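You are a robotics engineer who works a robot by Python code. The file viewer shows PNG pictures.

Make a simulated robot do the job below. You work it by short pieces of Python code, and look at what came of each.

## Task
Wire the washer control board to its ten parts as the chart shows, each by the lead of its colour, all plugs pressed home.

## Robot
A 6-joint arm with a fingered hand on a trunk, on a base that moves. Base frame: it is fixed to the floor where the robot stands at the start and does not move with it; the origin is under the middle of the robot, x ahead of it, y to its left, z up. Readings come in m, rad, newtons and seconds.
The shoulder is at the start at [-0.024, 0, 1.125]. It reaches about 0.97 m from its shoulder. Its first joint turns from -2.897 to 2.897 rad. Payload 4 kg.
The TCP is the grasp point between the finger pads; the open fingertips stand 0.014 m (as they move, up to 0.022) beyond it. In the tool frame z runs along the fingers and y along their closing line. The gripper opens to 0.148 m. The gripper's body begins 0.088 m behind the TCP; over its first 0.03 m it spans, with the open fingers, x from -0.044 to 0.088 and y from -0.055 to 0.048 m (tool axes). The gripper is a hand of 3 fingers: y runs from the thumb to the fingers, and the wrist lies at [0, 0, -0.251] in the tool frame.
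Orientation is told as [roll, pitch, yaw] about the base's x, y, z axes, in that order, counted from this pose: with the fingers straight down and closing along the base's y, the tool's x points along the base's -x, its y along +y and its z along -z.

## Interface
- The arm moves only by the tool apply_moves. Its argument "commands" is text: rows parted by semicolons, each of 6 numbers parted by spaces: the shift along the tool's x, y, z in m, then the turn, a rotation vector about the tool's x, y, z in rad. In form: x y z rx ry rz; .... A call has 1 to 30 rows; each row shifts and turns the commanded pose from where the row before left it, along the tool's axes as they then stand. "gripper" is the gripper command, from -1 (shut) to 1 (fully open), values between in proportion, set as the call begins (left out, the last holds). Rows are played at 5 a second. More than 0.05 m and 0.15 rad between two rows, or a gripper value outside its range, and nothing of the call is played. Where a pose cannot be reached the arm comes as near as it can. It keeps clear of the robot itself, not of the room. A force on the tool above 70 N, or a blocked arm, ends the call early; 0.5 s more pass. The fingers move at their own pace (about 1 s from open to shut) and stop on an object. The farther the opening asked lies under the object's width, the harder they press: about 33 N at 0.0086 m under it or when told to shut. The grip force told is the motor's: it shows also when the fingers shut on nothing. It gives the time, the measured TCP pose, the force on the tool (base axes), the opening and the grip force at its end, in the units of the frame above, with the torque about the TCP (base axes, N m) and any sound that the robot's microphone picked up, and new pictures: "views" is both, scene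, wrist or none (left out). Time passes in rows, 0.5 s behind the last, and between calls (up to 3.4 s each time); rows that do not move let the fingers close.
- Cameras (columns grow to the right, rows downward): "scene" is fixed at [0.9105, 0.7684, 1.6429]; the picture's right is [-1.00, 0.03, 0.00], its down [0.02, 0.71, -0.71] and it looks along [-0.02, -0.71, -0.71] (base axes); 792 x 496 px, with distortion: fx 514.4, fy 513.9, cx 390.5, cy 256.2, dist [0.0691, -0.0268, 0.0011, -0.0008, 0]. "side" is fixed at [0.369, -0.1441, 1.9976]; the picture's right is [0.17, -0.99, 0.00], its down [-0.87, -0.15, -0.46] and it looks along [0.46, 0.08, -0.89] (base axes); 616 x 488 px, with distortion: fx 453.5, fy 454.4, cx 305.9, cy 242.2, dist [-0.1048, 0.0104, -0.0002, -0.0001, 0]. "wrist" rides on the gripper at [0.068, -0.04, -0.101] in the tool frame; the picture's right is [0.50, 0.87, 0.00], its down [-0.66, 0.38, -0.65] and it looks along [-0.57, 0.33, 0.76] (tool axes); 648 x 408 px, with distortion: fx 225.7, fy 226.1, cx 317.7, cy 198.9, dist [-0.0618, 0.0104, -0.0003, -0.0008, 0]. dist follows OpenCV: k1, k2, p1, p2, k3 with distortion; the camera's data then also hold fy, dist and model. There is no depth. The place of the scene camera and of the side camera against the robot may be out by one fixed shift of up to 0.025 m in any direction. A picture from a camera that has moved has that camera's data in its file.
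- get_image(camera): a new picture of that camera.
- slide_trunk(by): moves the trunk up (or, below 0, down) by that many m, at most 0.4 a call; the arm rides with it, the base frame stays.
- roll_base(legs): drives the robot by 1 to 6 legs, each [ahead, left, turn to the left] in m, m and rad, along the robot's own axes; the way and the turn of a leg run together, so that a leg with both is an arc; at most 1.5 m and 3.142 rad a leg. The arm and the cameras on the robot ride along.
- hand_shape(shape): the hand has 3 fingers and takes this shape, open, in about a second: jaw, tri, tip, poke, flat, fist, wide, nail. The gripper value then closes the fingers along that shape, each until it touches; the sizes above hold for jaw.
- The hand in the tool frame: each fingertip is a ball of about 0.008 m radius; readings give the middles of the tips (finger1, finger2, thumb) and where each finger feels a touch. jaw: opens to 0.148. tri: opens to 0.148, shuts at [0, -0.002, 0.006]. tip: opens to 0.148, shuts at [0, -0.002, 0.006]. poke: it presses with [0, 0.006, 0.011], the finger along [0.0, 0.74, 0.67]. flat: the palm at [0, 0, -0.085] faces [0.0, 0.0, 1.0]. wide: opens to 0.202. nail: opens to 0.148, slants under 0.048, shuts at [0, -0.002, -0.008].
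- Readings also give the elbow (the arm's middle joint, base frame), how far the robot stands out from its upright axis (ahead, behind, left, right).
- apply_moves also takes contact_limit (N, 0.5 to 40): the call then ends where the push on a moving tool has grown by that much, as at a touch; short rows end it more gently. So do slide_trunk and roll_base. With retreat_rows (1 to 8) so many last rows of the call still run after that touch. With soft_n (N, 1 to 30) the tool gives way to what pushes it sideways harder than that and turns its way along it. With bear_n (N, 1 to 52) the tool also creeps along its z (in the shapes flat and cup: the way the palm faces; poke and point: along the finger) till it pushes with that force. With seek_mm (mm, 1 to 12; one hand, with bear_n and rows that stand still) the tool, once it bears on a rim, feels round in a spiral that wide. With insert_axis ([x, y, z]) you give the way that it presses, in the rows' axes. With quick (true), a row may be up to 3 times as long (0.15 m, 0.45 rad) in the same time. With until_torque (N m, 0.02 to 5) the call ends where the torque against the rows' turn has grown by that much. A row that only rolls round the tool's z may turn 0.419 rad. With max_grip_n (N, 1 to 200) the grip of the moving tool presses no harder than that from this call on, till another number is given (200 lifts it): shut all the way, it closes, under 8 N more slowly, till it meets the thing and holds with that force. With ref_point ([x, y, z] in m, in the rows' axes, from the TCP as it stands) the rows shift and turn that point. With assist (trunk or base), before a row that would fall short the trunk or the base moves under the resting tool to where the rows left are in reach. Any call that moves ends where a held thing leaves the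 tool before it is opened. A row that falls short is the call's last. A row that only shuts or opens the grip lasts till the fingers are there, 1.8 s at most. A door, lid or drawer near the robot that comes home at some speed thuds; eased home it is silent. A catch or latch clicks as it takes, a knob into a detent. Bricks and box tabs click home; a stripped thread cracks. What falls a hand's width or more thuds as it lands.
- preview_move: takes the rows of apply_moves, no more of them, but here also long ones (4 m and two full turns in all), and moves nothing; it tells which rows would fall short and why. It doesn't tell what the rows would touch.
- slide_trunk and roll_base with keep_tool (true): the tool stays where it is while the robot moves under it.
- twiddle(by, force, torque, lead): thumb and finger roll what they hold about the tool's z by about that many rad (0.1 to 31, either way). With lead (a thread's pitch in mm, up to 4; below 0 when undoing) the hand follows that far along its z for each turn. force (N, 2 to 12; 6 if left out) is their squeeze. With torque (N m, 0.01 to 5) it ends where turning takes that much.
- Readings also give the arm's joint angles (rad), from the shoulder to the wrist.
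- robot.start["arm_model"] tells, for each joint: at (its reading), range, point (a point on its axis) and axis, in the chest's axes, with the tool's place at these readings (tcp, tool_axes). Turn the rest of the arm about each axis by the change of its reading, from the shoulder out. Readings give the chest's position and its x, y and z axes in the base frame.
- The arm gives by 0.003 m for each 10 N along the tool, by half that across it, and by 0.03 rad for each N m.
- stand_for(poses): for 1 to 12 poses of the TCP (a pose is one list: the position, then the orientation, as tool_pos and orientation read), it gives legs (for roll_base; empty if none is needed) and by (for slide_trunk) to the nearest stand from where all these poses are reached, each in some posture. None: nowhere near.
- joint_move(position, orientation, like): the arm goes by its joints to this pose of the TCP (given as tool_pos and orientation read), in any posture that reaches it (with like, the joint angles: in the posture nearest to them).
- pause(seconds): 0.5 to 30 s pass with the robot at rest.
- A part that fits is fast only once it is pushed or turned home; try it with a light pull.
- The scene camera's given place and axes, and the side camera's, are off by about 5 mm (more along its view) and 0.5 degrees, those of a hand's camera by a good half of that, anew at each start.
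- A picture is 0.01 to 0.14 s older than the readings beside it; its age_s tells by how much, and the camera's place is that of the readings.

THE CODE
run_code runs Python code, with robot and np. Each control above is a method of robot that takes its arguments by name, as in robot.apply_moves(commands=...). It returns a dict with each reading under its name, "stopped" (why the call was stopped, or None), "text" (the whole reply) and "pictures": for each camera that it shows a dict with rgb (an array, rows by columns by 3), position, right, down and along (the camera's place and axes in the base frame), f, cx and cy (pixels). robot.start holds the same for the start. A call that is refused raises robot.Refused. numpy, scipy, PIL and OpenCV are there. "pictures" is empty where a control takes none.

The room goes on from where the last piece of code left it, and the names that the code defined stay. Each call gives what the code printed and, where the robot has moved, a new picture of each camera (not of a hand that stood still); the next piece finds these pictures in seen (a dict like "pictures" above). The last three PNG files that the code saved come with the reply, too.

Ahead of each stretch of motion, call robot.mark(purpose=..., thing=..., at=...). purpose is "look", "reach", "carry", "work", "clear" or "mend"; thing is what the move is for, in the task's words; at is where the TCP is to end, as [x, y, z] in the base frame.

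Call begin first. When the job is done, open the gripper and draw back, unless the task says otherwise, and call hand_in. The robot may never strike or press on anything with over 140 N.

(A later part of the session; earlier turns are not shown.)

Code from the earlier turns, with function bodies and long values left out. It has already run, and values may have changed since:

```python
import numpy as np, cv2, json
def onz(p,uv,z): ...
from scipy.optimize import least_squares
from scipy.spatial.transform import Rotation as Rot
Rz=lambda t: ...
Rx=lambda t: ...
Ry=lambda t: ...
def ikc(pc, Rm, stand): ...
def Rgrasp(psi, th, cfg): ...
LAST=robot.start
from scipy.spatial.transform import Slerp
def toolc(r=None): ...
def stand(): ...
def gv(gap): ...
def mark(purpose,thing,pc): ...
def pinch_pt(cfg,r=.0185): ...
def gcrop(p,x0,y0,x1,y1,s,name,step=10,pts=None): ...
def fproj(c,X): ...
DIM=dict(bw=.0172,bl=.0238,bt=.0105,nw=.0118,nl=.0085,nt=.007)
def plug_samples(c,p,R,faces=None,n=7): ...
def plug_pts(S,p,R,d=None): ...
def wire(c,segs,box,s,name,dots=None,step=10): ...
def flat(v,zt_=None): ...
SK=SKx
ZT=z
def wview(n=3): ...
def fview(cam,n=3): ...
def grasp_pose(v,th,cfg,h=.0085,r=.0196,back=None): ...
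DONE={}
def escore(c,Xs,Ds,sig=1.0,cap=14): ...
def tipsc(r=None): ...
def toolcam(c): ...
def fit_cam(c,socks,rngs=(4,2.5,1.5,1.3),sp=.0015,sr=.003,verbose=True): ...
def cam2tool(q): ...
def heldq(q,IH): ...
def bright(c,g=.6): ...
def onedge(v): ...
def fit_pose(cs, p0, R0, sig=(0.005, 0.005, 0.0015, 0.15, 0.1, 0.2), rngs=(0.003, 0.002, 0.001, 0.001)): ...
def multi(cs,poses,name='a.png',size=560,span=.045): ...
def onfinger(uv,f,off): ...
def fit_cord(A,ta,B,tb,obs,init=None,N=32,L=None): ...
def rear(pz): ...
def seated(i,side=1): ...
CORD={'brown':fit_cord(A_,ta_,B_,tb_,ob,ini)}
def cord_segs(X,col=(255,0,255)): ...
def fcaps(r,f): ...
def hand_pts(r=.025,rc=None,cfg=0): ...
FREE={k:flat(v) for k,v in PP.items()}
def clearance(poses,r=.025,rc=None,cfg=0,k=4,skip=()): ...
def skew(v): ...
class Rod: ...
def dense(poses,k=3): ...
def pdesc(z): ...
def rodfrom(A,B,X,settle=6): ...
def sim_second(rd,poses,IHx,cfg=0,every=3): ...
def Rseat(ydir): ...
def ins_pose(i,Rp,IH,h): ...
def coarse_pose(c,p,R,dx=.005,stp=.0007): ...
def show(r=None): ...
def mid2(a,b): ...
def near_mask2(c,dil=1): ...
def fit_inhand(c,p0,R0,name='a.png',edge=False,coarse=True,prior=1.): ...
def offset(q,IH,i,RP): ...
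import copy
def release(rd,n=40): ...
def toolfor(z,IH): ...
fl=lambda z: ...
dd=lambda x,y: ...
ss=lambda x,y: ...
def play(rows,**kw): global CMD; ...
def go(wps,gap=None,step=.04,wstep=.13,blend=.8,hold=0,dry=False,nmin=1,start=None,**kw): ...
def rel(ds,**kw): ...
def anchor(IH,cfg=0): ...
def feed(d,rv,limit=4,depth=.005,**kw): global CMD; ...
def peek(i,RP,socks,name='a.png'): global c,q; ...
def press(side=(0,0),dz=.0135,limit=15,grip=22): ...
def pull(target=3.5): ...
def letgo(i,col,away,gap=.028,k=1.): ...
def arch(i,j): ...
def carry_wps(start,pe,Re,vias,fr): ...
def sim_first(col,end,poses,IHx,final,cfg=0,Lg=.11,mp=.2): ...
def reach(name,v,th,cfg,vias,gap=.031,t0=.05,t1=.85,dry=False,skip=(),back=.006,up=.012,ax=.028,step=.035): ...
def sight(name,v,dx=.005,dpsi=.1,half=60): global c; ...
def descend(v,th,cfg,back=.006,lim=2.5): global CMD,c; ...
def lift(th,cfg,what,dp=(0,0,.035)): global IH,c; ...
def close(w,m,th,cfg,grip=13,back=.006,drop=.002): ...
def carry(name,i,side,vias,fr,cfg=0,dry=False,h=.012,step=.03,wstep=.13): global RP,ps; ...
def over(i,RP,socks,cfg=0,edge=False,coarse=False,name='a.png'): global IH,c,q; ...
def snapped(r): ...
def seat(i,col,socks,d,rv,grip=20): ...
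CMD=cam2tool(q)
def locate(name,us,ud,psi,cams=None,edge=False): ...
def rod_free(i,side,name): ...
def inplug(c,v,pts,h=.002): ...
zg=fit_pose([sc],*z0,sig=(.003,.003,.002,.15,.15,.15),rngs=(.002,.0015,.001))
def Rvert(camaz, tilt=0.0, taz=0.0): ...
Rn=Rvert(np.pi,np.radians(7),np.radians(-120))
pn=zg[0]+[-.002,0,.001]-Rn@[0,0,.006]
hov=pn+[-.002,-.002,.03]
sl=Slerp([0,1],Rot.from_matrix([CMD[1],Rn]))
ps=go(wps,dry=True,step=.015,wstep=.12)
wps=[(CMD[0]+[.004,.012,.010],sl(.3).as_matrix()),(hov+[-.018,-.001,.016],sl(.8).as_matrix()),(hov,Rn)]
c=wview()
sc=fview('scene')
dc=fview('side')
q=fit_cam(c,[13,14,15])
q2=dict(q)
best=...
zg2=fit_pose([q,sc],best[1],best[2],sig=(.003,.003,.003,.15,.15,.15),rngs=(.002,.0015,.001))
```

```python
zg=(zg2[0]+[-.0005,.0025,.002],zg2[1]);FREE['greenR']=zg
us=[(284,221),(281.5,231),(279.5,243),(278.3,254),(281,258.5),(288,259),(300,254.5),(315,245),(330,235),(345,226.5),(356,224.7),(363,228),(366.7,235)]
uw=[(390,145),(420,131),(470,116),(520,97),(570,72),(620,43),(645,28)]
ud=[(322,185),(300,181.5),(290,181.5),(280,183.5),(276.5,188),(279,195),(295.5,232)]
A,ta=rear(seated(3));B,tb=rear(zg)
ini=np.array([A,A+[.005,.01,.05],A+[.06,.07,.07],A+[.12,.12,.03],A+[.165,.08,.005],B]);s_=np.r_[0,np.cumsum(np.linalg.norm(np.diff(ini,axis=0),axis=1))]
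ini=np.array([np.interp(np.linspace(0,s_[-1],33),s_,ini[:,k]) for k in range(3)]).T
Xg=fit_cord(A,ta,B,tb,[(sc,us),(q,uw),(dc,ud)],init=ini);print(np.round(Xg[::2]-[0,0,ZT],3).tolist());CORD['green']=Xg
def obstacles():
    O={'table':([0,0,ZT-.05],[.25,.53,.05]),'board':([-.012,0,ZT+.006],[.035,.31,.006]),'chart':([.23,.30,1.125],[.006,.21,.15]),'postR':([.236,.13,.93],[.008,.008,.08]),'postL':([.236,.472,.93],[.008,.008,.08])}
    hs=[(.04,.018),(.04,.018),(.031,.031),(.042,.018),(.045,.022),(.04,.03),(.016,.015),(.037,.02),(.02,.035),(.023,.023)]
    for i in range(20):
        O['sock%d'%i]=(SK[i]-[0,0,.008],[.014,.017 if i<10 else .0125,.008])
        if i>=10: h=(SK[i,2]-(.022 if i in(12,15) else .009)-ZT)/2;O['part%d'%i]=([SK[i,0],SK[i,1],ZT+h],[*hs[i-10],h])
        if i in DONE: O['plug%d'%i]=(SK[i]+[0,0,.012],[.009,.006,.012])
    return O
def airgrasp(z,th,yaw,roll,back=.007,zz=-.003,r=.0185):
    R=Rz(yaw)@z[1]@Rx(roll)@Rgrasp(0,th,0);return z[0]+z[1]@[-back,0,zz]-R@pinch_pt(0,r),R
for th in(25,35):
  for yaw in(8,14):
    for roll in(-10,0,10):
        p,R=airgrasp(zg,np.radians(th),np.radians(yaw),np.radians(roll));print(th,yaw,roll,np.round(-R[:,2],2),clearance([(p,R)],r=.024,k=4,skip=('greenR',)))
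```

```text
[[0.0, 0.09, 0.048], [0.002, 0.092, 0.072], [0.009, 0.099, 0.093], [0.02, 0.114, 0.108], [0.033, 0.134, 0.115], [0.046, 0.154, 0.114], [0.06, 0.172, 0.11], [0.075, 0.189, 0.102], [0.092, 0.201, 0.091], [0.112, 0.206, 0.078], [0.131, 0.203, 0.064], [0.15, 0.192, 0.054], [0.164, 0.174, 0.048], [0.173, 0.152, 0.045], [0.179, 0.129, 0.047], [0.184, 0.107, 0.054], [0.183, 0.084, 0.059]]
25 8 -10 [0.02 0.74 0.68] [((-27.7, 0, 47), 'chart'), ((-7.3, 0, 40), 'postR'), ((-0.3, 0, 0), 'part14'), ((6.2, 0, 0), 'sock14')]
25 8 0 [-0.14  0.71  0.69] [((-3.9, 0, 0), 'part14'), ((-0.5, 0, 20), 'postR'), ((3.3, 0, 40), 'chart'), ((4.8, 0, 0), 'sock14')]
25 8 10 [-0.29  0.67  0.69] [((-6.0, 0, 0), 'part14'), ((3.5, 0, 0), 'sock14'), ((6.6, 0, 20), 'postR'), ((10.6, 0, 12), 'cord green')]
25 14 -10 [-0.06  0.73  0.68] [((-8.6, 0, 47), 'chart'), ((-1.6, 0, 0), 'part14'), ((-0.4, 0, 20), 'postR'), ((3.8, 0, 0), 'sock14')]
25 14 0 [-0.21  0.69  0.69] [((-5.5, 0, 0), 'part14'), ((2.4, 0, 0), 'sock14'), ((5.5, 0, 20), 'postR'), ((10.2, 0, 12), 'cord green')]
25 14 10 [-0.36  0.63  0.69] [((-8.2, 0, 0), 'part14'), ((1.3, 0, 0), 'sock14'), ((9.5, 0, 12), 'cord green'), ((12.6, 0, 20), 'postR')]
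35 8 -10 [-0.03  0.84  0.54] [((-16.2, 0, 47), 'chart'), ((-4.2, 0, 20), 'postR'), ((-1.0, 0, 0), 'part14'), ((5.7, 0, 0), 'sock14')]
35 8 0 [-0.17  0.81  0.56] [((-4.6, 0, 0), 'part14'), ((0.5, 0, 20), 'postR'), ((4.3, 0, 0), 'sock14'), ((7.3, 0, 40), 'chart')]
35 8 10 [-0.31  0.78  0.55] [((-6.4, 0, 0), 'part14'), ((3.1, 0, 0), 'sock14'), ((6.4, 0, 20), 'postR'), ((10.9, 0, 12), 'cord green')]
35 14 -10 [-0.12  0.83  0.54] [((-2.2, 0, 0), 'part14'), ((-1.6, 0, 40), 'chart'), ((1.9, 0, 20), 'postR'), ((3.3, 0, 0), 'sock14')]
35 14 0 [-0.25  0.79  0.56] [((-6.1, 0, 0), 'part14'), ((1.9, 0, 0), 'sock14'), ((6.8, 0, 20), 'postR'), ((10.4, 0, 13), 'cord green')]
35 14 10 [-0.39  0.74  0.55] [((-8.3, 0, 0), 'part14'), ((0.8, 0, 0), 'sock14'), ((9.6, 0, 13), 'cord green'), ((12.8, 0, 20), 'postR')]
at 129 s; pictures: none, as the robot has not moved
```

```python
for z in (.048,.051,.054): print(z,[np.round(onz(q,u,ZT+z)[:2],4).tolist() for u in [(346,125),(263,128),(355,8),(249,8)]],[np.round(onz(sc,u,ZT+z)[:2],4).tolist() for u in [(295,219.5),(321,224),(328,211)]])
for th in(42,48):
  for yaw in(8,14,20):
    for roll in(-8,0,8):
        p,R=airgrasp(zg,np.radians(th),np.radians(yaw),np.radians(roll),back=.007,zz=0);print(th,yaw,roll,np.round(-R[:,2],2),clearance([(p,R)],r=.023,k=4,skip=('greenR',)),ikc(p,R,stand())[1])
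O=obstacles();segs=[]
for nm in('chart','postR','part14','part13'):
    c_,h=map(np.array,O[nm]);cs_=[c_+h*np.array([i,j,k]) for i in(-1,1) for j in(-1,1) for k in(-1,1)]
    segs+=[(cs_[i],cs_[j],(255,0,0)) for i in range(8) for j in range(i) if bin(i^j).count('1')==1]
wire(sc,segs,(220,170,350,290),7,'a.png');wire(q,segs,(230,0,560,300),3,'b.png',step=50)
```

```text
0.048 [[0.1718, 0.0758], [0.1712, 0.0234], [0.1122, 0.0751], [0.112, 0.026]] [[0.1725, 0.0706], [0.1128, 0.0684], [0.1144, 0.0234]]
0.051 [[0.1703, 0.0751], [0.1697, 0.0238], [0.1121, 0.0744], [0.1118, 0.0264]] [[0.1707, 0.0737], [0.1112, 0.0715], [0.1128, 0.0267]]
0.054 [[0.1688, 0.0743], [0.1683, 0.0243], [0.1119, 0.0737], [0.1117, 0.0268]] [[0.1688, 0.0767], [0.1096, 0.0746], [0.1112, 0.03]]
42 8 -8 [-0.09  0.89  0.44] [((-3.6, 0, 40), 'chart'), ((-1.8, 0, 20), 'postR'), ((0.9, 0, 0), 'part14'), ((6.0, 0, 0), 'sock14')] 0.702600640630547
42 8 0 [-0.19  0.87  0.45] [((-2.0, 0, 0), 'part14'), ((1.3, 0, 20), 'postR'), ((4.9, 0, 0), 'sock14'), ((9.8, 0, 40), 'chart')] 0.6752914839241457
42 8 8 [-0.29  0.85  0.45] [((-4.7, 0, 0), 'part14'), ((4.0, 0, 0), 'sock14'), ((5.3, 0, 20), 'postR'), ((10.4, 0, 12), 'cord green')] 0.6481727290364105
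42 14 -8 [-0.18  0.88  0.44] [((-0.0, 0, 0), 'part14'), ((3.7, 0, 0), 'sock14'), ((4.5, 0, 20), 'postR'), ((6.1, 0, 40), 'chart')] 0.6794664703969896
42 14 0 [-0.28  0.85  0.45] [((-3.1, 0, 0), 'part14'), ((2.7, 0, 0), 'sock14'), ((7.9, 0, 20), 'postR'), ((9.5, 0, 12), 'cord green')] 0.6519863458069665
42 14 8 [-0.37  0.81  0.45] [((-6.0, 0, 0), 'part14'), ((1.8, 0, 0), 'sock14'), ((9.4, 0, 12), 'cord green'), ((12.0, 0, 20), 'postR')] 0.6248438165420316
42 20 -8 [-0.27  0.86  0.44] [((-0.4, 0, 0), 'part14'), ((1.5, 0, 0), 'sock14'), ((8.4, 0, 13), 'cord green'), ((11.3, 0, 20), 'postR')] 0.6560420804950434
42 20 0 [-0.36  0.81  0.45] [((-3.3, 0, 0), 'part14'), ((0.5, 0, 0), 'sock14'), ((8.1, 0, 13), 'cord green'), ((14.8, 0, 20), 'postR')] 0.6286744615762471
42 20 8 [-0.46  0.77  0.45] [((-6.1, 0, 0), 'part14'), ((-0.3, 0, 0), 'sock14'), ((7.9, 0, 13), 'cord green'), ((17.7, 0, 17), 'postR')] 0.6018244181488652
48 8 -8 [-0.11  0.93  0.35] [((-0.9, 0, 20), 'postR'), ((-0.8, 0, 40), 'chart'), ((0.7, 0, 0), 'part14'), ((5.7, 0, 0), 'sock14')] 0.7035427315323853
48 8 0 [-0.2   0.91  0.36] [((-2.3, 0, 0), 'part14'), ((1.6, 0, 20), 'postR'), ((4.1, 0, 36), 'cord green'), ((4.6, 0, 0), 'sock14')] 0.6788538309993121
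48 8 8 [-0.29  0.89  0.36] [((-5.1, 0, 0), 'part14'), ((2.7, 0, 36), 'cord green'), ((3.7, 0, 0), 'sock14'), ((5.0, 0, 20), 'postR')] 0.6544382229223487
48 14 -8 [-0.21  0.91  0.35] [((-0.2, 0, 0), 'part14'), ((2.4, 0, 36), 'cord green'), ((3.4, 0, 0), 'sock14'), ((5.4, 0, 20), 'postR')] 0.6793506521891186
48 14 0 [-0.29  0.89  0.36] [((-3.3, 0, 0), 'part14'), ((2.4, 0, 0), 'sock14'), ((2.8, 0, 36), 'cord green'), ((8.2, 0, 20), 'postR')] 0.6544702237039357
48 14 8 [-0.38  0.85  0.36] [((-6.2, 0, 0), 'part14'), ((1.5, 0, 0), 'sock14'), ((4.5, 0, 36), 'cord green'), ((11.8, 0, 20), 'postR')] 0.6299981414722688
48 20 -8 [-0.3   0.89  0.35] [((-0.6, 0, 0), 'part14'), ((1.2, 0, 0), 'sock14'), ((3.2, 0, 36), 'cord green'), ((8.8, 0, 20), 'part13')] 0.6548744954398195
48 20 0 [-0.38  0.85  0.36] [((-3.4, 0, 0), 'part14'), ((0.2, 0, 0), 'sock14'), ((6.5, 0, 44), 'cord green'), ((13.2, 0, 20), 'part13')] 0.6300559923396584
48 20 8 [-0.47  0.81  0.36] [((-6.2, 0, 0), 'part14'), ((-0.6, 0, 0), 'sock14'), ((1.8, 0, 45), 'cord green'), ((15.6, 0, 36), 'sock13')] 0.6058085331789417
at 129 s; pictures: a.png, b.png
```

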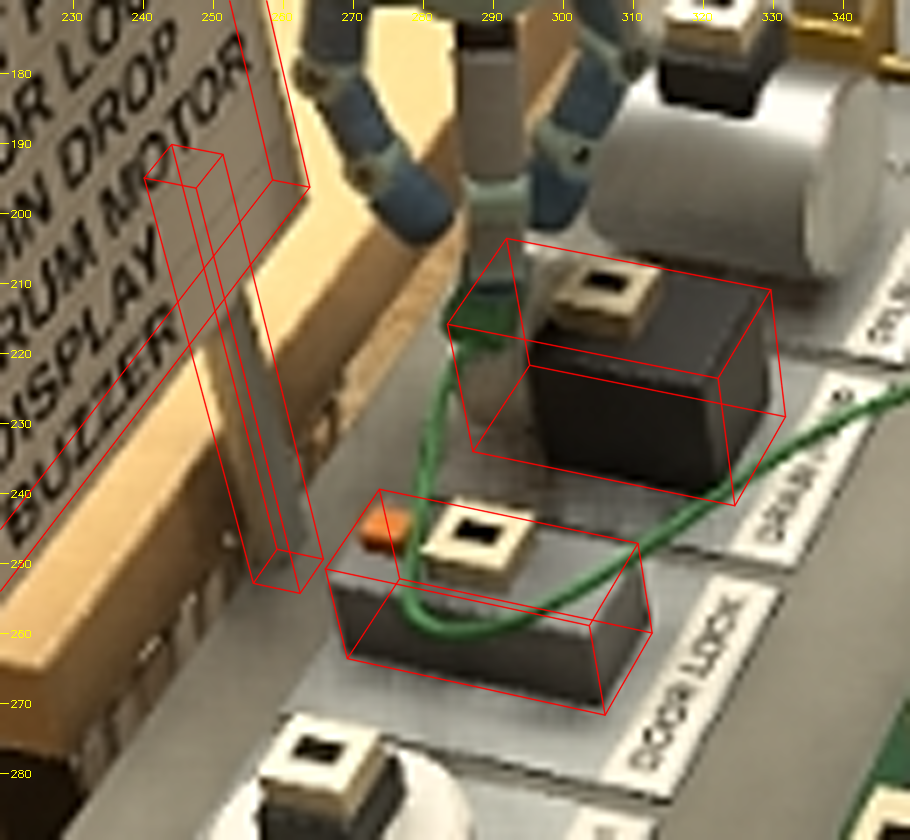

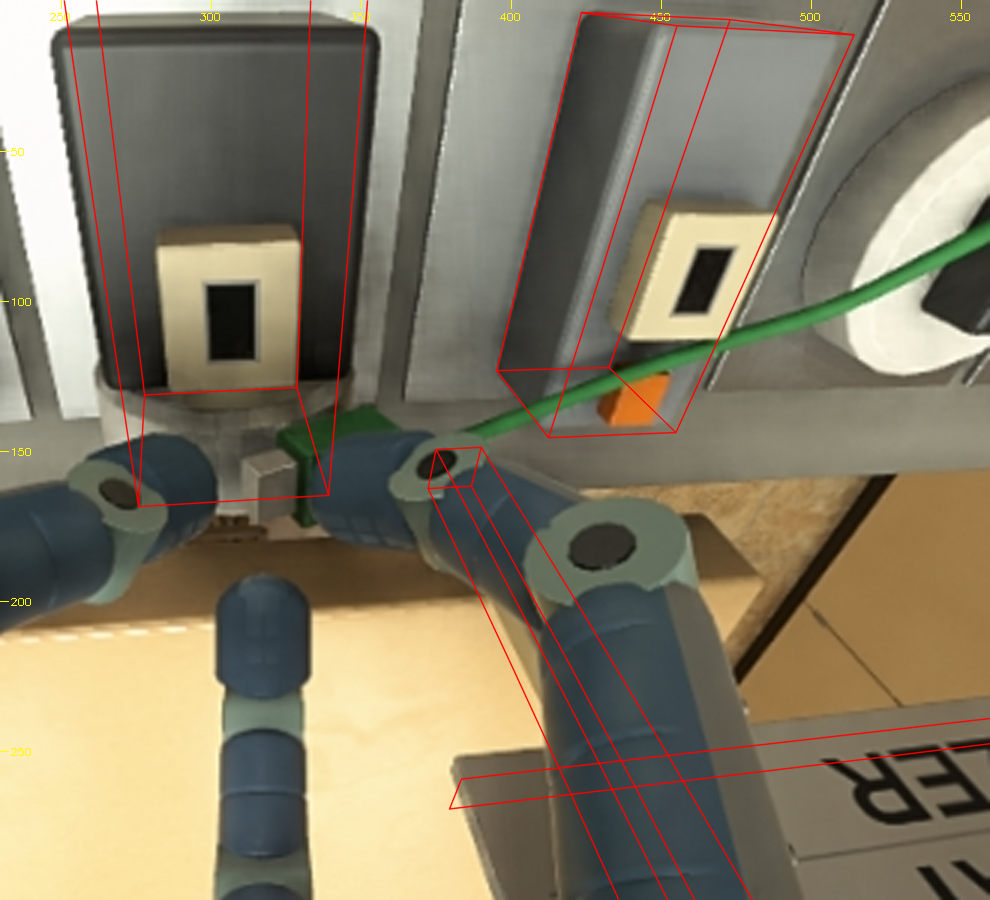

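```python
pg,Rg=airgrasp(zg,np.radians(43),np.radians(13),np.radians(-2),back=.007,zz=0);hov=pg-Rg[:,2]*.012+[0,0,.016]
sl=Slerp([0,1],Rot.from_matrix([CMD[1],Rg]))
wps=[(CMD[0]+[-.008,.004,.010],sl(.1).as_matrix()),(hov+[-.010,-.005,.016],sl(.6).as_matrix()),(hov,Rg)]
ps=go(wps,dry=True,step=.015,wstep=.12)
for p in ps: print(clearance([p],r=.024,k=4))
print(pg,hov)
```

```text
14 rows margin 0.63 reach 0.679 jump 0.11
[((7.0, 0, 0), 'greenR'), ((9.0, 0, 47), 'chart'), ((12.6, 0, 24), 'sock14'), ((17.4, 0, 0), 'cord green')]
[((-6.2, 0, 47), 'chart'), ((13.0, 0, 0), 'greenR'), ((19.3, 0, 24), 'sock14'), ((23.0, 0, 0), 'cord green')]
[((-11.5, 0, 47), 'chart'), ((14.5, 0, 12), 'greenR'), ((24.3, 0, 24), 'sock14'), ((25.6, 0, 0), 'cord green')]
[((-11.1, 0, 47), 'chart'), ((15.5, 0, 12), 'greenR'), ((22.4, 0, 21), 'postR'), ((26.5, 0, 0), 'sock14')]
[((-10.5, 0, 20), 'chart'), ((10.9, 0, 21), 'postR'), ((17.7, 0, 12), 'greenR'), ((28.6, 0, 0), 'sock14')]
[((-9.7, 0, 20), 'chart'), ((1.6, 0, 21), 'postR'), ((20.1, 0, 12), 'greenR'), ((30.1, 0, 12), 'cord green')]
[((-6.4, 0, 20), 'chart'), ((-1.8, 0, 20), 'postR'), ((22.5, 0, 12), 'greenR'), ((30.3, 0, 12), 'cord green')]
[((-3.2, 0, 20), 'chart'), ((0.8, 0, 20), 'postR'), ((24.4, 0, 12), 'greenR'), ((30.8, 0, 12), 'cord green')]
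[((-1.3, 0, 20), 'chart'), ((2.7, 0, 20), 'postR'), ((23.5, 0, 12), 'greenR'), ((29.3, 0, 12), 'cord green')]
[((-0.5, 0, 20), 'chart'), ((3.7, 0, 20), 'postR'), ((20.4, 0, 12), 'greenR'), ((26.1, 0, 12), 'cord green')]
[((3.1, 0, 20), 'chart'), ((5.8, 0, 20), 'postR'), ((17.3, 0, 12), 'greenR'), ((23.1, 0, 12), 'cord green')]
[((8.5, 0, 20), 'postR'), ((8.6, 0, 21), 'chart'), ((14.6, 0, 12), 'greenR'), ((20.3, 0, 12), 'cord green')]
[((10.5, 0, 19), 'postR'), ((12.3, 0, 12), 'greenR'), ((15.9, 0, 22), 'chart'), ((17.6, 0, 12), 'cord green')]
[((11.3, 0, 19), 'postR'), ((11.4, 0, 12), 'greenR'), ((16.4, 0, 12), 'cord green'), ((17.7, 0, 40), 'chart')]
[0.1838 0.0808 0.9315] [0.1809 0.0912 0.9527]
at 129 s; pictures: none, as the robot has not moved
```

```python
dg=np.radians
print(Rot.from_matrix(Rvert(dg(-132),dg(64),dg(108)).T@Rg).as_rotvec())
wps=[(CMD[0]+[-.012,.002,.010],Rvert(dg(-172),dg(14),dg(185))),(hov+[-.022,-.008,.010],Rvert(dg(-148),dg(42),dg(120))),(hov+[-.008,-.002,.004],Rvert(dg(-136),dg(58),dg(110))),(hov,Rg)]
ps=go(wps,dry=True,step=.015,wstep=.12)
for p in ps: print(clearance([p],r=.024,k=4))
```

```text
[ 0.0006  0.0393 -0.0585]
15 rows margin 0.63 reach 0.666 jump 0.18
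[((5.1, 0, 0), 'greenR'), ((10.8, 0, 24), 'sock14'), ((16.0, 0, 0), 'cord green'), ((17.0, 0, 24), 'part14')]
[((9.4, 0, 0), 'greenR'), ((14.3, 0, 24), 'sock14'), ((20.9, 0, 0), 'cord green'), ((21.7, 0, 20), 'chart')]
[((13.2, 0, 0), 'greenR'), ((14.2, 0, 20), 'chart'), ((17.9, 0, 24), 'sock14'), ((24.2, 0, 0), 'cord green')]
[((5.7, 0, 20), 'chart'), ((15.6, 0, 0), 'greenR'), ((19.4, 0, 0), 'sock14'), ((23.7, 0, 0), 'part14')]
[((3.8, 0, 20), 'chart'), ((17.4, 0, 12), 'greenR'), ((19.9, 0, 0), 'sock14'), ((23.4, 0, 0), 'part14')]
[((7.7, 0, 20), 'chart'), ((19.2, 0, 12), 'greenR'), ((20.6, 0, 0), 'sock14'), ((20.6, 0, 20), 'postR')]
[((12.0, 0, 20), 'chart'), ((18.3, 0, 20), 'postR'), ((21.1, 0, 12), 'greenR'), ((21.4, 0, 0), 'sock14')]
[((16.5, 0, 20), 'chart'), ((20.6, 0, 20), 'postR'), ((22.4, 0, 0), 'sock14'), ((22.9, 0, 12), 'greenR')]
[((21.0, 0, 20), 'chart'), ((23.3, 0, 0), 'sock14'), ((24.5, 0, 12), 'greenR'), ((24.6, 0, 0), 'part14')]
[((21.3, 0, 20), 'chart'), ((23.2, 0, 0), 'sock14'), ((23.7, 0, 12), 'greenR'), ((24.4, 0, 0), 'part14')]
[((17.7, 0, 20), 'chart'), ((20.7, 0, 12), 'greenR'), ((21.9, 0, 20), 'postR'), ((22.1, 0, 0), 'sock14')]
[((14.9, 0, 20), 'chart'), ((17.6, 0, 12), 'greenR'), ((19.4, 0, 20), 'postR'), ((21.1, 0, 0), 'sock14')]
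[((14.8, 0, 12), 'greenR'), ((15.9, 0, 20), 'chart'), ((17.1, 0, 20), 'postR'), ((19.5, 0, 12), 'cord green')]
[((12.2, 0, 12), 'greenR'), ((13.2, 0, 19), 'postR'), ((17.2, 0, 12), 'cord green'), ((18.5, 0, 21), 'chart')]
[((11.3, 0, 19), 'postR'), ((11.4, 0, 12), 'greenR'), ((16.4, 0, 12), 'cord green'), ((17.7, 0, 40), 'chart')]
at 129 s; pictures: none, as the robot has not moved
```

```python
wps[0]=(CMD[0]+[-.016,.001,.009],wps[0][1]);wps[1]=(wps[1][0]+[-.003,0,-.002],wps[1][1])
mark('mend','green plug that slipped out',hov);r=go(wps,gap=.032,step=.015,wstep=.12,hold=2)
c=wview();sc=fview('scene');dc=fview('side')
q=fit_cam(c,[14,15,16]);q2=dict(q);q2['rgb']=bright(q,.65);multi([q2,sc,dc],[zg],size=500,span=.04)
```

```text
17 rows margin 0.63 reach 0.665 jump 0.19
t 132.4 tcp [0.1796 0.0934 0.9535] F [-0.1 -0.3  0. ] gap 0.0319 grip 0.1 |  | 
    off command mm [-1.3  2.2  0.8]
cam fit mm [-0.1993  0.4265  0.7808] rot [ 0.0011 -0.0006  0.0013] n 58 rms 0.64
at 132 s; pictures: scene, wrist, side, a.png
```

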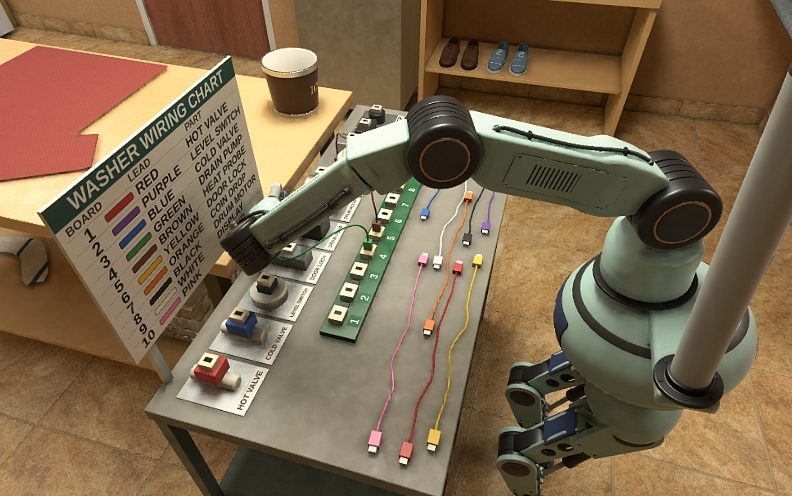

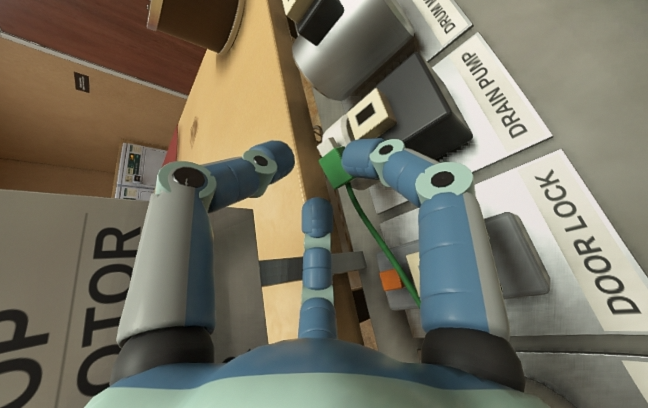

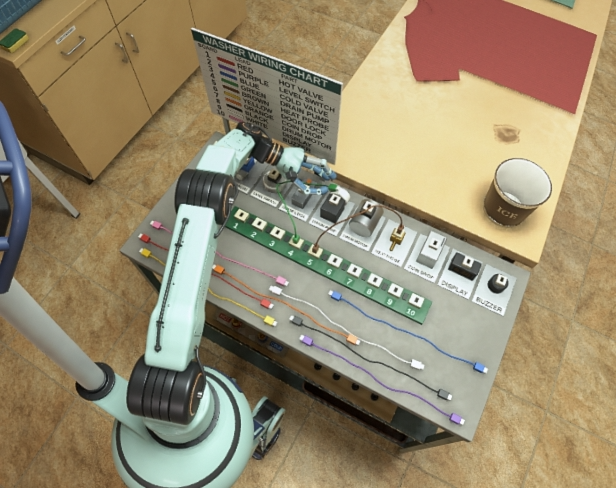

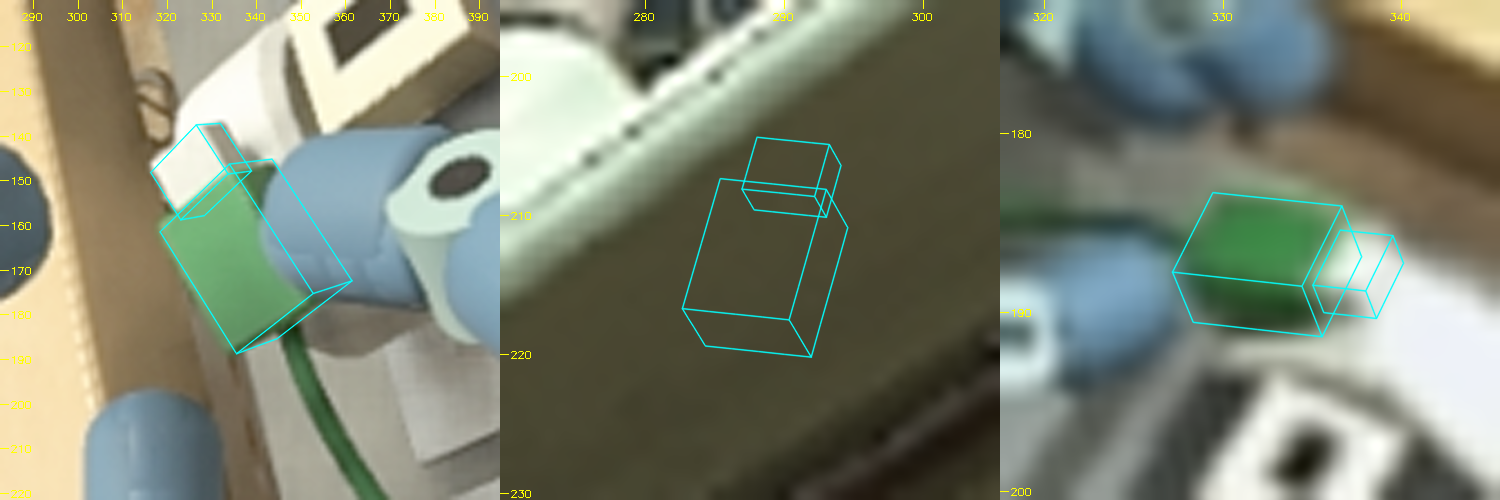

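```python
zg=fit_pose([q,dc],*zg,sig=(.001,.001,.001,.06,.06,.06),rngs=(.001,.001));FREE['greenR']=zg
pg,Rg=airgrasp(zg,dg(43),dg(13),dg(-2),back=.0065,zz=0)
CMD=cam2tool(q);print(CMD[0],pg)
mark('mend','green plug that slipped out',pg);r=go([(pg+[0,.002,.008],Rg),(pg,Rg)],step=.005,hold=1,contact_limit=2.5)
c=wview();q=fit_cam(c,[14,15,16]);z2=fit_pose([q],*zg,sig=(.001,.001,.001,.06,.06,.06),rngs=(.0015,.001));p,R=cam2tool(q)
print(np.round((np.array(LAST['fingertips'])@R.T+p-z2[0])@z2[1]*1e3,1).tolist());q2=dict(q);q2['rgb']=bright(q,.65);multi([q2,fview('side')],[z2],size=600,span=.04)
```

```text
pose [0.1855 0.0723 0.0626] nose dir [ 0.0217 -0.9284  0.3709] psi -1.547 width dir [0.9994 0.0308 0.0186] rms 0.72
[0.1786 0.0948 0.954 ] [0.1852 0.0798 0.9309]
8 rows margin 0.60 reach 0.672 jump 0.02
t 134.6 tcp [0.187  0.077  0.9315] F [-0.5 -0.8  2. ] gap 0.0313 grip 0.0 | stopped in row 8: the force on the tool changed by as much as was aske | 
    tips [[0.0204, 0.0101, 0.0062], [-0.0212, 0.0121, 0.0064], [0.0001, -0.0242, 0.005]] touch [[0.0236, 0.017, 0.0116], None, None]
    off command mm [0. 0. 0.]
cam fit mm [-0.2827  1.4374  1.1856] rot [ 0.0027 -0.0017 -0.002 ] n 52 rms 0.71
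pose [0.1859 0.0721 0.0627] nose dir [-0.0236 -0.9133  0.4066] psi -1.597 width dir [ 0.9988 -0.0039  0.0493] rms 0.56
[[-1.8, -20.4, 0.2], [-13.6, 19.6, 0.5], [17.6, 4.6, 24.5]]
at 135 s; pictures: scene, wrist, side, a.png
```

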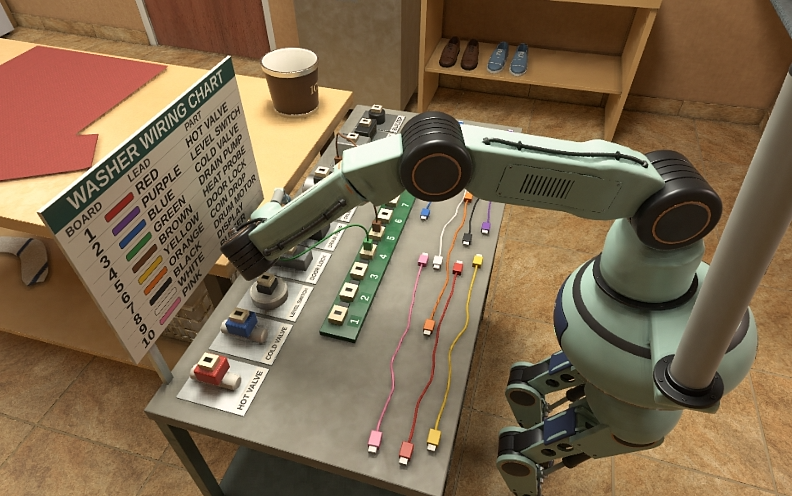

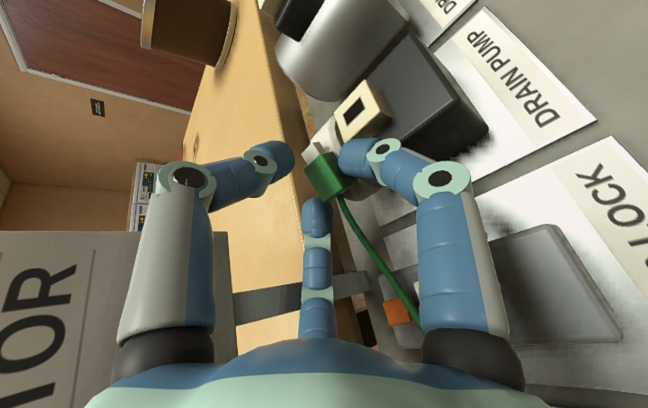

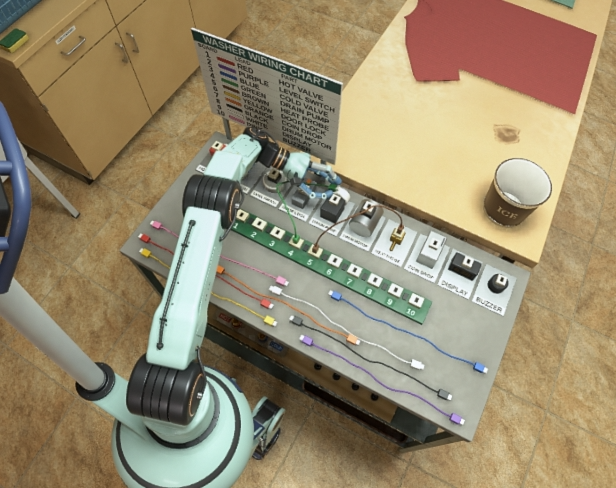

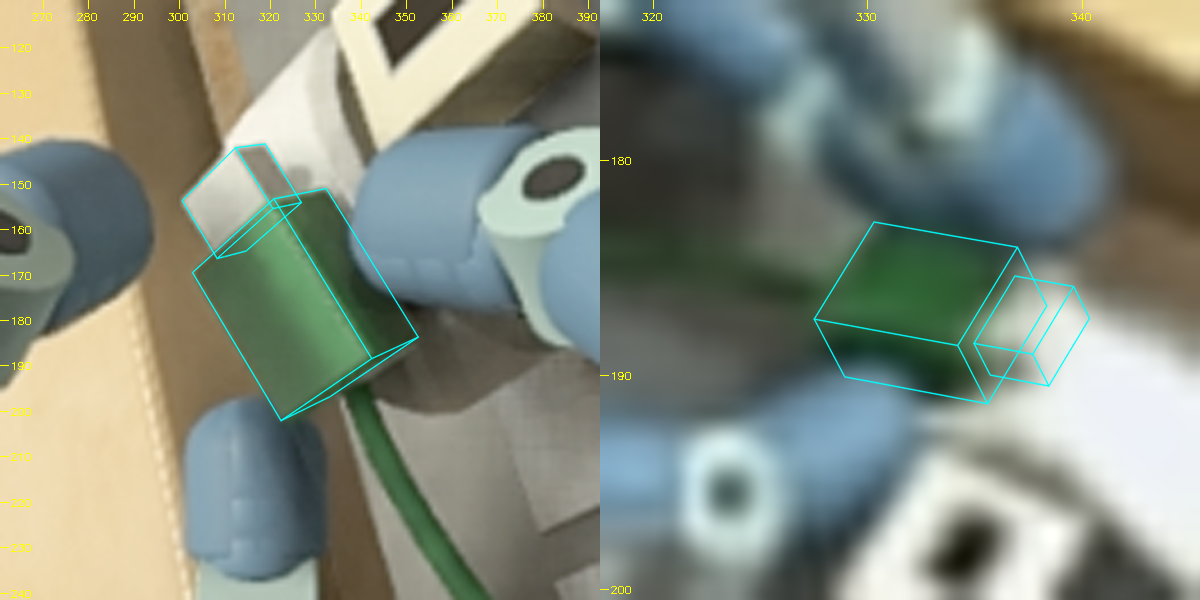

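```python
p,R=CMD;pv=p+R@pinch_pt(0,.02);Q=Rz(dg(-4.5));tgt=(pv+Q@(p-pv)-z2[1][:,2]*.004+[-.0005,0,0],Q@R)
print(clearance([tgt],r=.0215,k=5,skip=('greenR',)))
r=go([tgt],gap=.027,step=.003,hold=1)
c=wview();q=fit_cam(c,[14,15,16]);z2=fit_pose([q],*z2,sig=(.001,.001,.001,.06,.06,.06),rngs=(.0015,.001));p,R=cam2tool(q)
m=(np.array(LAST['fingertips'])@R.T+p-z2[0])@z2[1];print(np.round(m*1e3,1).tolist());q2=dict(q);q2['rgb']=bright(q,.65);multi([q2],[z2],size=600,span=.04)
if m[:2,2].max()<.001 and m[:2,0].min()>-.013:
    r=rel([[0,0,0]]*5,gripper=-1,max_grip_n=14);c=wview();gcrop(c,270,120,380,230,7,'b.png')
```

```text
[((-6.7, 0, 0), 'part14'), ((-4.8, 0, 20), 'postR'), ((0.6, 0, 0), 'sock14'), ((2.9, 0, 40), 'chart'), ((10.6, 0, 0), 'cord green')]
3 rows margin 0.53 reach 0.690 jump 0.09
t 135.7 tcp [0.1858 0.078  0.9291] F [-4.  -0.1  4.4] gap 0.0256 grip 0.1 |  | 
    tips [[0.0196, 0.0071, 0.0046], [-0.02, 0.0126, 0.0076], [-0.0001, -0.0238, 0.0067]] touch [[0.0207, 0.014, 0.0102], [-0.0527, 0.0248, -0.0392], None]
    off command mm [-1.   2.6  1.2]
cam fit mm [0.3625 0.9511 0.4501] rot [ 0.0033 -0.0013  0.0004] n 63 rms 0.70
pose [0.1877 0.0724 0.0619] nose dir [ 0.0065 -0.9058  0.4236] psi -1.564 width dir [0.9982 0.0313 0.0517] rms 0.85
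[[-3.3, -22.2, 1.9], [-11.6, 16.5, -4.2], [18.5, 1.2, 19.9]]
at 136 s; pictures: scene, wrist, side, a.png
```

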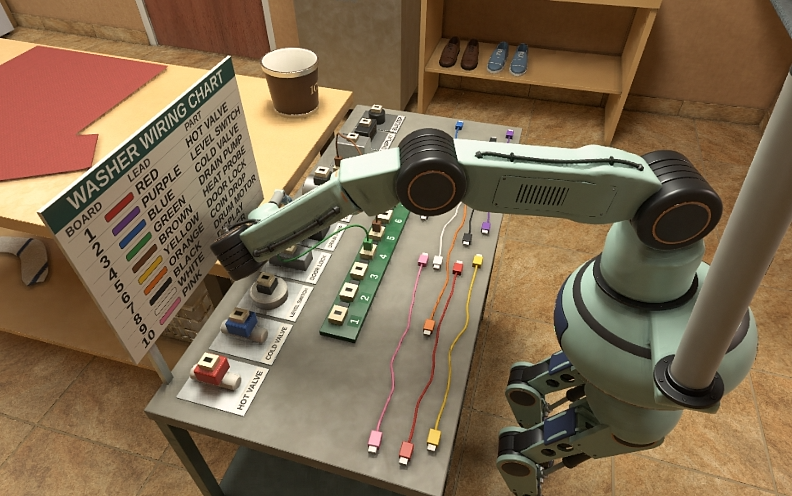

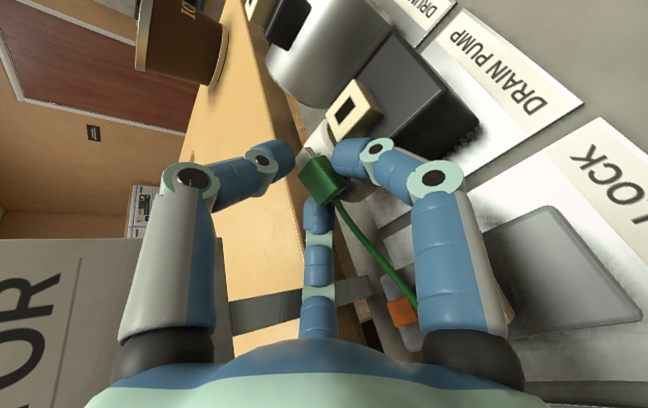

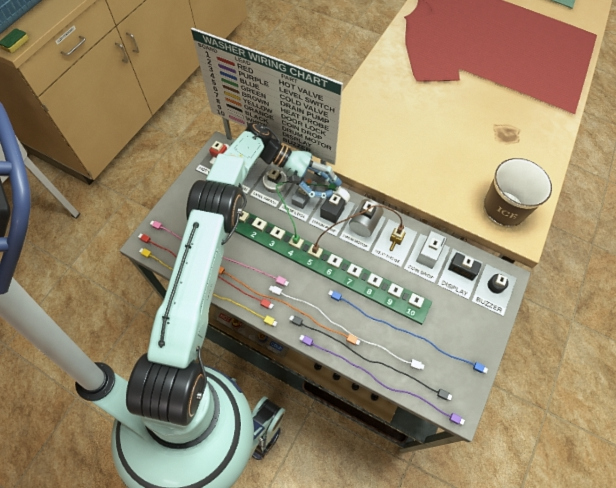

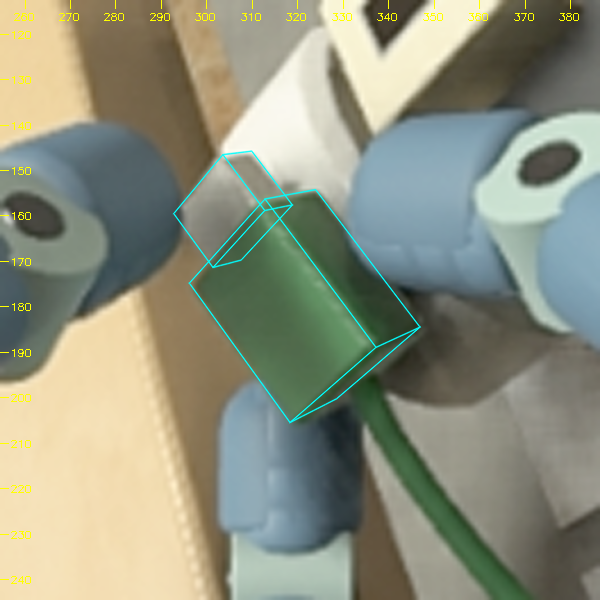

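```python
CMD=toolc()
r=rel([z2[1][:,0]*.0022+[-.0012,0,-.0008],[0,0,0]],gripper=gv(.023))
r=rel([[0,0,0]]*4,gripper=-1,max_grip_n=14);c=wview();q2=dict(c);q2['rgb']=bright(c,.7);gcrop(q2,270,120,380,230,7,'b.png')
```

```text
t 136.6 tcp [0.1841 0.0751 0.9289] F [-1.8  2.8  4. ] gap 0.0234 grip 0.0 |  | 
    tips [[0.0181, 0.007, 0.0047], [-0.0184, 0.0094, 0.0059], [0.0002, -0.0199, 0.0056]] touch [[0.0182, 0.0083, 0.0121], None, None]
    off command mm [-0.5 -0.9 -0.3]
t 138.2 tcp [0.1838 0.0751 0.9286] F [-2.3  3.5  3.4] gap 0.0155 grip 14.1 |  | 
    tips [[0.0172, 0.0071, 0.0057], [-0.0121, 0.003, 0.0041], [0.0004, -0.0087, 0.0028]] touch [[0.0145, 0.0079, 0.0092], [-0.0057, 0.0032, 0.0044], [0.0004, -0.004, 0.0041]]
    off command mm [-0.8 -0.9 -0.6]
at 138 s; pictures: scene, wrist, side, b.png
```

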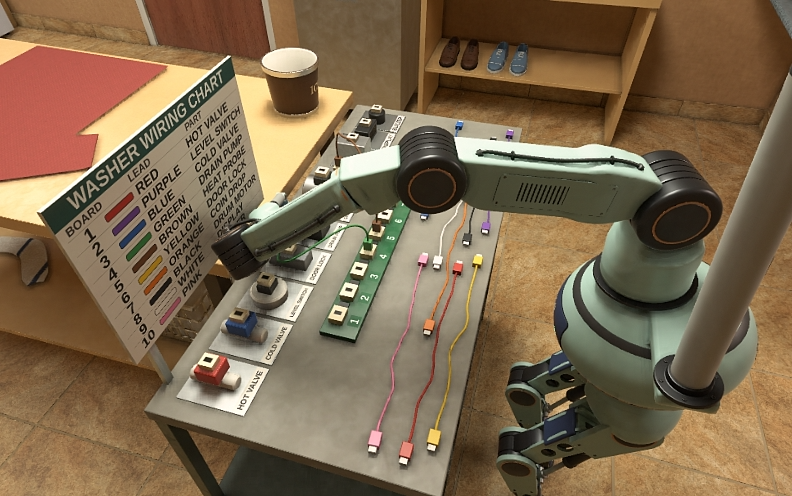

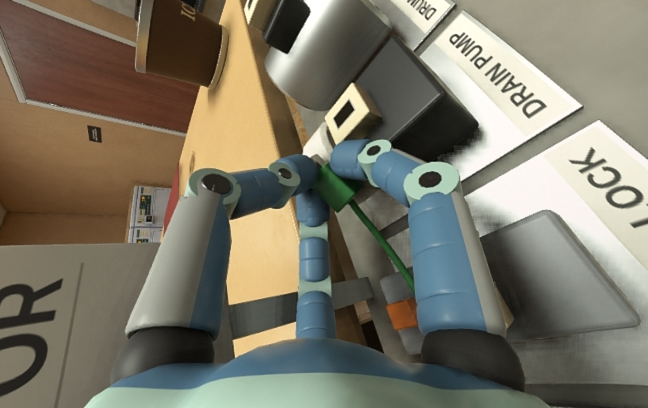

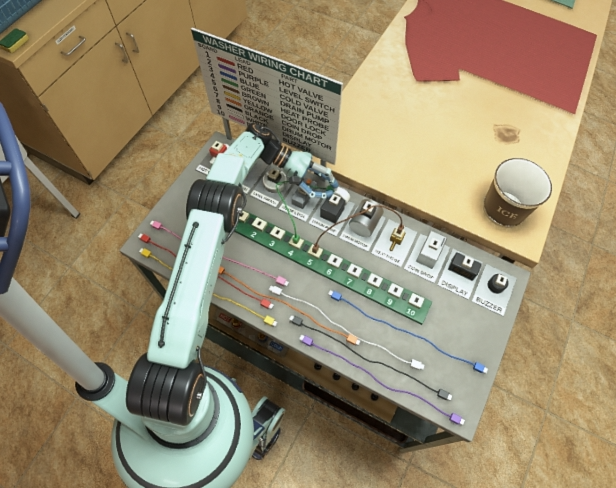

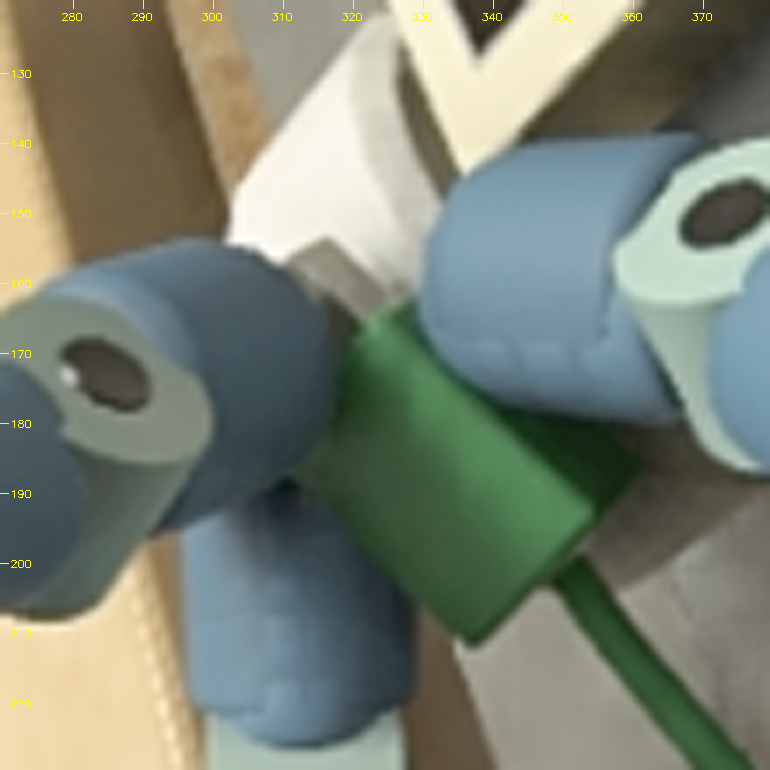

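```python
p,R=cam2tool(q);IH0=(R.T@(z2[0]-p),R.T@z2[1]);t=toolcam(c)
# corners picked in the picture: top face rear-inner, rear-outer, front-inner; bottom rear-inner; nose top front-inner
bl,bw,bt,nl,nw,nt=[DIM[k] for k in('bl','bw','bt','nl','nw','nt')]
Xm=np.array([[-bl/2,-bw/2,bt/2],[-bl/2,bw/2,bt/2],[bl/2,-bw/2,bt/2],[-bl/2,-bw/2,-bt/2],[bl/2+nl,-nw/2,-nt/2]]);um=np.array([(354.5,193),(337,212.5),(322,165.5),(361,185.5),(316.5,153.5)])
tp=np.array(LAST['fingertips'])
def f_(x):
    p_,R_=IH0[0]+x[:3],IH0[1]@Rot.from_rotvec(x[3:]).as_matrix();m=(tp-p_)@R_;dd_=np.linalg.norm(np.maximum(np.abs(m)-[bl/2,bw/2,bt/2],0),axis=1)
    return np.r_[((fproj(t,Xm@R_.T+p_)-um)/.7).ravel(),(dd_-.0057)/.0007,x[3:]/.3]
o=least_squares(f_,np.zeros(6),x_scale=[1e-3]*3+[.05]*3);IH=(IH0[0]+o.x[:3],IH0[1]@Rot.from_rotvec(o.x[3:]).as_matrix());print(np.round(o.fun,1),np.round(o.x,4))
print(np.round((tp-IH[0])@IH[1]*1e3,1).tolist(),IH[1])
IH=fit_inhand(c,*IH,coarse=False);print(np.round((tp-IH[0])@IH[1]*1e3,1).tolist())
```

```text
[-0.3  0.6  0.1  0.4  0.2 -1.2  1.3  0.1 -1.1 -0.4  0.9 -0.4  0.2 -0.2 -0.5  0.5] [ 0.004   0.0066 -0.0065 -0.0618 -0.1358  0.1435]
[[3.3, -14.9, -1.3], [5.8, 14.1, 4.2], [15.0, 1.2, 10.7]] [[ 0.0055 -0.9978 -0.0658]
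 [-0.8459  0.0305 -0.5324]
 [ 0.5332  0.0587 -0.8439]]
in hand dx mm [-0.3  0.  -0.2] rot [ 0.032 -0.028 -0.014] n 74 rms 0.51 | theta 30.6 tips along plug mm [ 3.8 -0.7  5.9  3.7 15.6 10.4]
[[3.8, -15.0, -0.7], [5.9, 14.3, 3.7], [15.6, 1.7, 10.4]]
at 138 s; pictures: a.png
```

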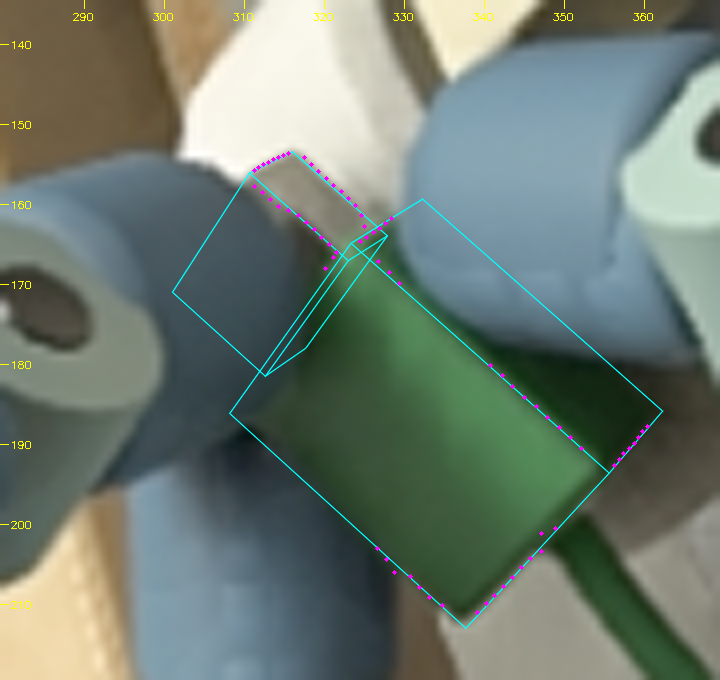

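```python
zh=heldq(c,IH);A=seated(3,1)
rg=Rod(A,zh,Xg,Lg=.11,mp=.2);print('tw0',rg.tw0)
for _ in range(5): rg.step(B=zh)
print(np.round(rg.curve()[::3]-[0,0,ZT],3).tolist(),rg.twist())
def tryset(path,v):
    r_=copy.deepcopy(rg);z1=flat(v);sl=Slerp([0,1],Rot.from_matrix([zh[1],z1[1]]));zs=[zh]+[(np.array([a,l,ZT+h]),sl(f).as_matrix()) for a,l,h,f in path]+[z1]
    for z in dense(zs,8)+[z1]*4: r_.step(B=z)
    Xc=r_.curve();CORD['green']=Xc;print(v,'cord',np.round(Xc[3:-1:4]-[0,0,ZT],3).tolist(),'tw %.2f'%r_.twist());print('   free:',release(r_))
    print('   grasp',clearance([grasp_pose(v,dg(55),0,h=.007,r=.02,back=.006)],r=.023,skip=('greenR','table'),k=3));return r_
for v in ([.062,.06,dg(-90)],[.062,.0,dg(-90)],[.062,.12,dg(-90)]):
    tryset([(.16,.09,.09,.3),(.07,v[1]+.01,.07,1)],np.array(v))
tryset([(.16,.10,.10,.3),(.04,.16,.12,1),(-.08,.08,.10,1),(-.105,-.1,.06,1)],np.array([-.105,-.2,dg(-100)]))
```

```text
tw0 -2.893453407057635
[[0.0, 0.09, 0.048], [0.005, 0.108, 0.091], [0.021, 0.148, 0.111], [0.05, 0.186, 0.107], [0.087, 0.207, 0.088], [0.128, 0.205, 0.064], [0.161, 0.177, 0.045], [0.177, 0.133, 0.039], [0.181, 0.087, 0.05]] -2.651670102017549
[ 0.062   0.06   -1.5708] cord [[-0.003, 0.107, 0.092], [-0.004, 0.165, 0.113], [0.011, 0.214, 0.08], [0.037, 0.206, 0.025], [0.056, 0.151, 0.002], [0.062, 0.088, 0.005]] tw -0.92
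   free: p [0.066 0.062 0.006] nose [ 0.12 -0.99  0.07] face [-0.07  0.06  1.  ] top [-0.008  0.164  0.113] tw -0.79
   grasp [((-7.7, 0, 42), 'cord green'), ((-5.5, 0, 6), 'board'), ((-3.1, 0, 8), 'sock3')]
[ 0.062   0.     -1.5708] cord [[0.002, 0.108, 0.091], [0.02, 0.164, 0.104], [0.047, 0.191, 0.057], [0.063, 0.154, 0.011], [0.064, 0.091, 0.001], [0.062, 0.028, 0.005]] tw -1.19
   free: p [0.044 0.004 0.009] nose [-0.42 -0.9   0.11] face [-0.91  0.42 -0.01] top [0.034 0.141 0.11 ] tw -0.12
   grasp [((-9.1, 0, 20), 'part14'), ((-5.5, 0, 6), 'board'), ((-3.1, 0, 8), 'sock4')]
[ 0.062   0.12   -1.5708] cord [[-0.005, 0.106, 0.092], [-0.015, 0.16, 0.12], [-0.011, 0.22, 0.103], [0.015, 0.243, 0.052], [0.047, 0.209, 0.012], [0.061, 0.148, 0.005]] tw -0.93
   free: p [0.068 0.127 0.006] nose [ 0.42 -0.91  0.06] face [-0.07  0.04  1.  ] top [-0.029  0.157  0.118] tw -0.70
   grasp [((-15.3, 0, 42), 'cord green'), ((-5.5, 0, 6), 'board'), ((-3.2, 0, 20), 'part13')]
[-0.105  -0.2    -1.7453] cord [[-0.025, 0.084, 0.085], [-0.079, 0.055, 0.078], [-0.104, 0.01, 0.042], [-0.105, -0.047, 0.013], [-0.1, -0.109, 0.003], [-0.101, -0.173, 0.005]] tw 4.38
   free: p [-0.075 -0.2    0.008] nose [ 0.39 -0.92  0.  ] face [-0.92 -0.39  0.  ] top [-0.052  0.05   0.104] tw 0.13
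   grasp [((-0.5, 0, 20), 'board'), ((11.9, 0, 0), 'cord green'), ((15.0, 0, 7), 'orangeR')]
at 138 s; pictures: none, as the robot has not moved
```

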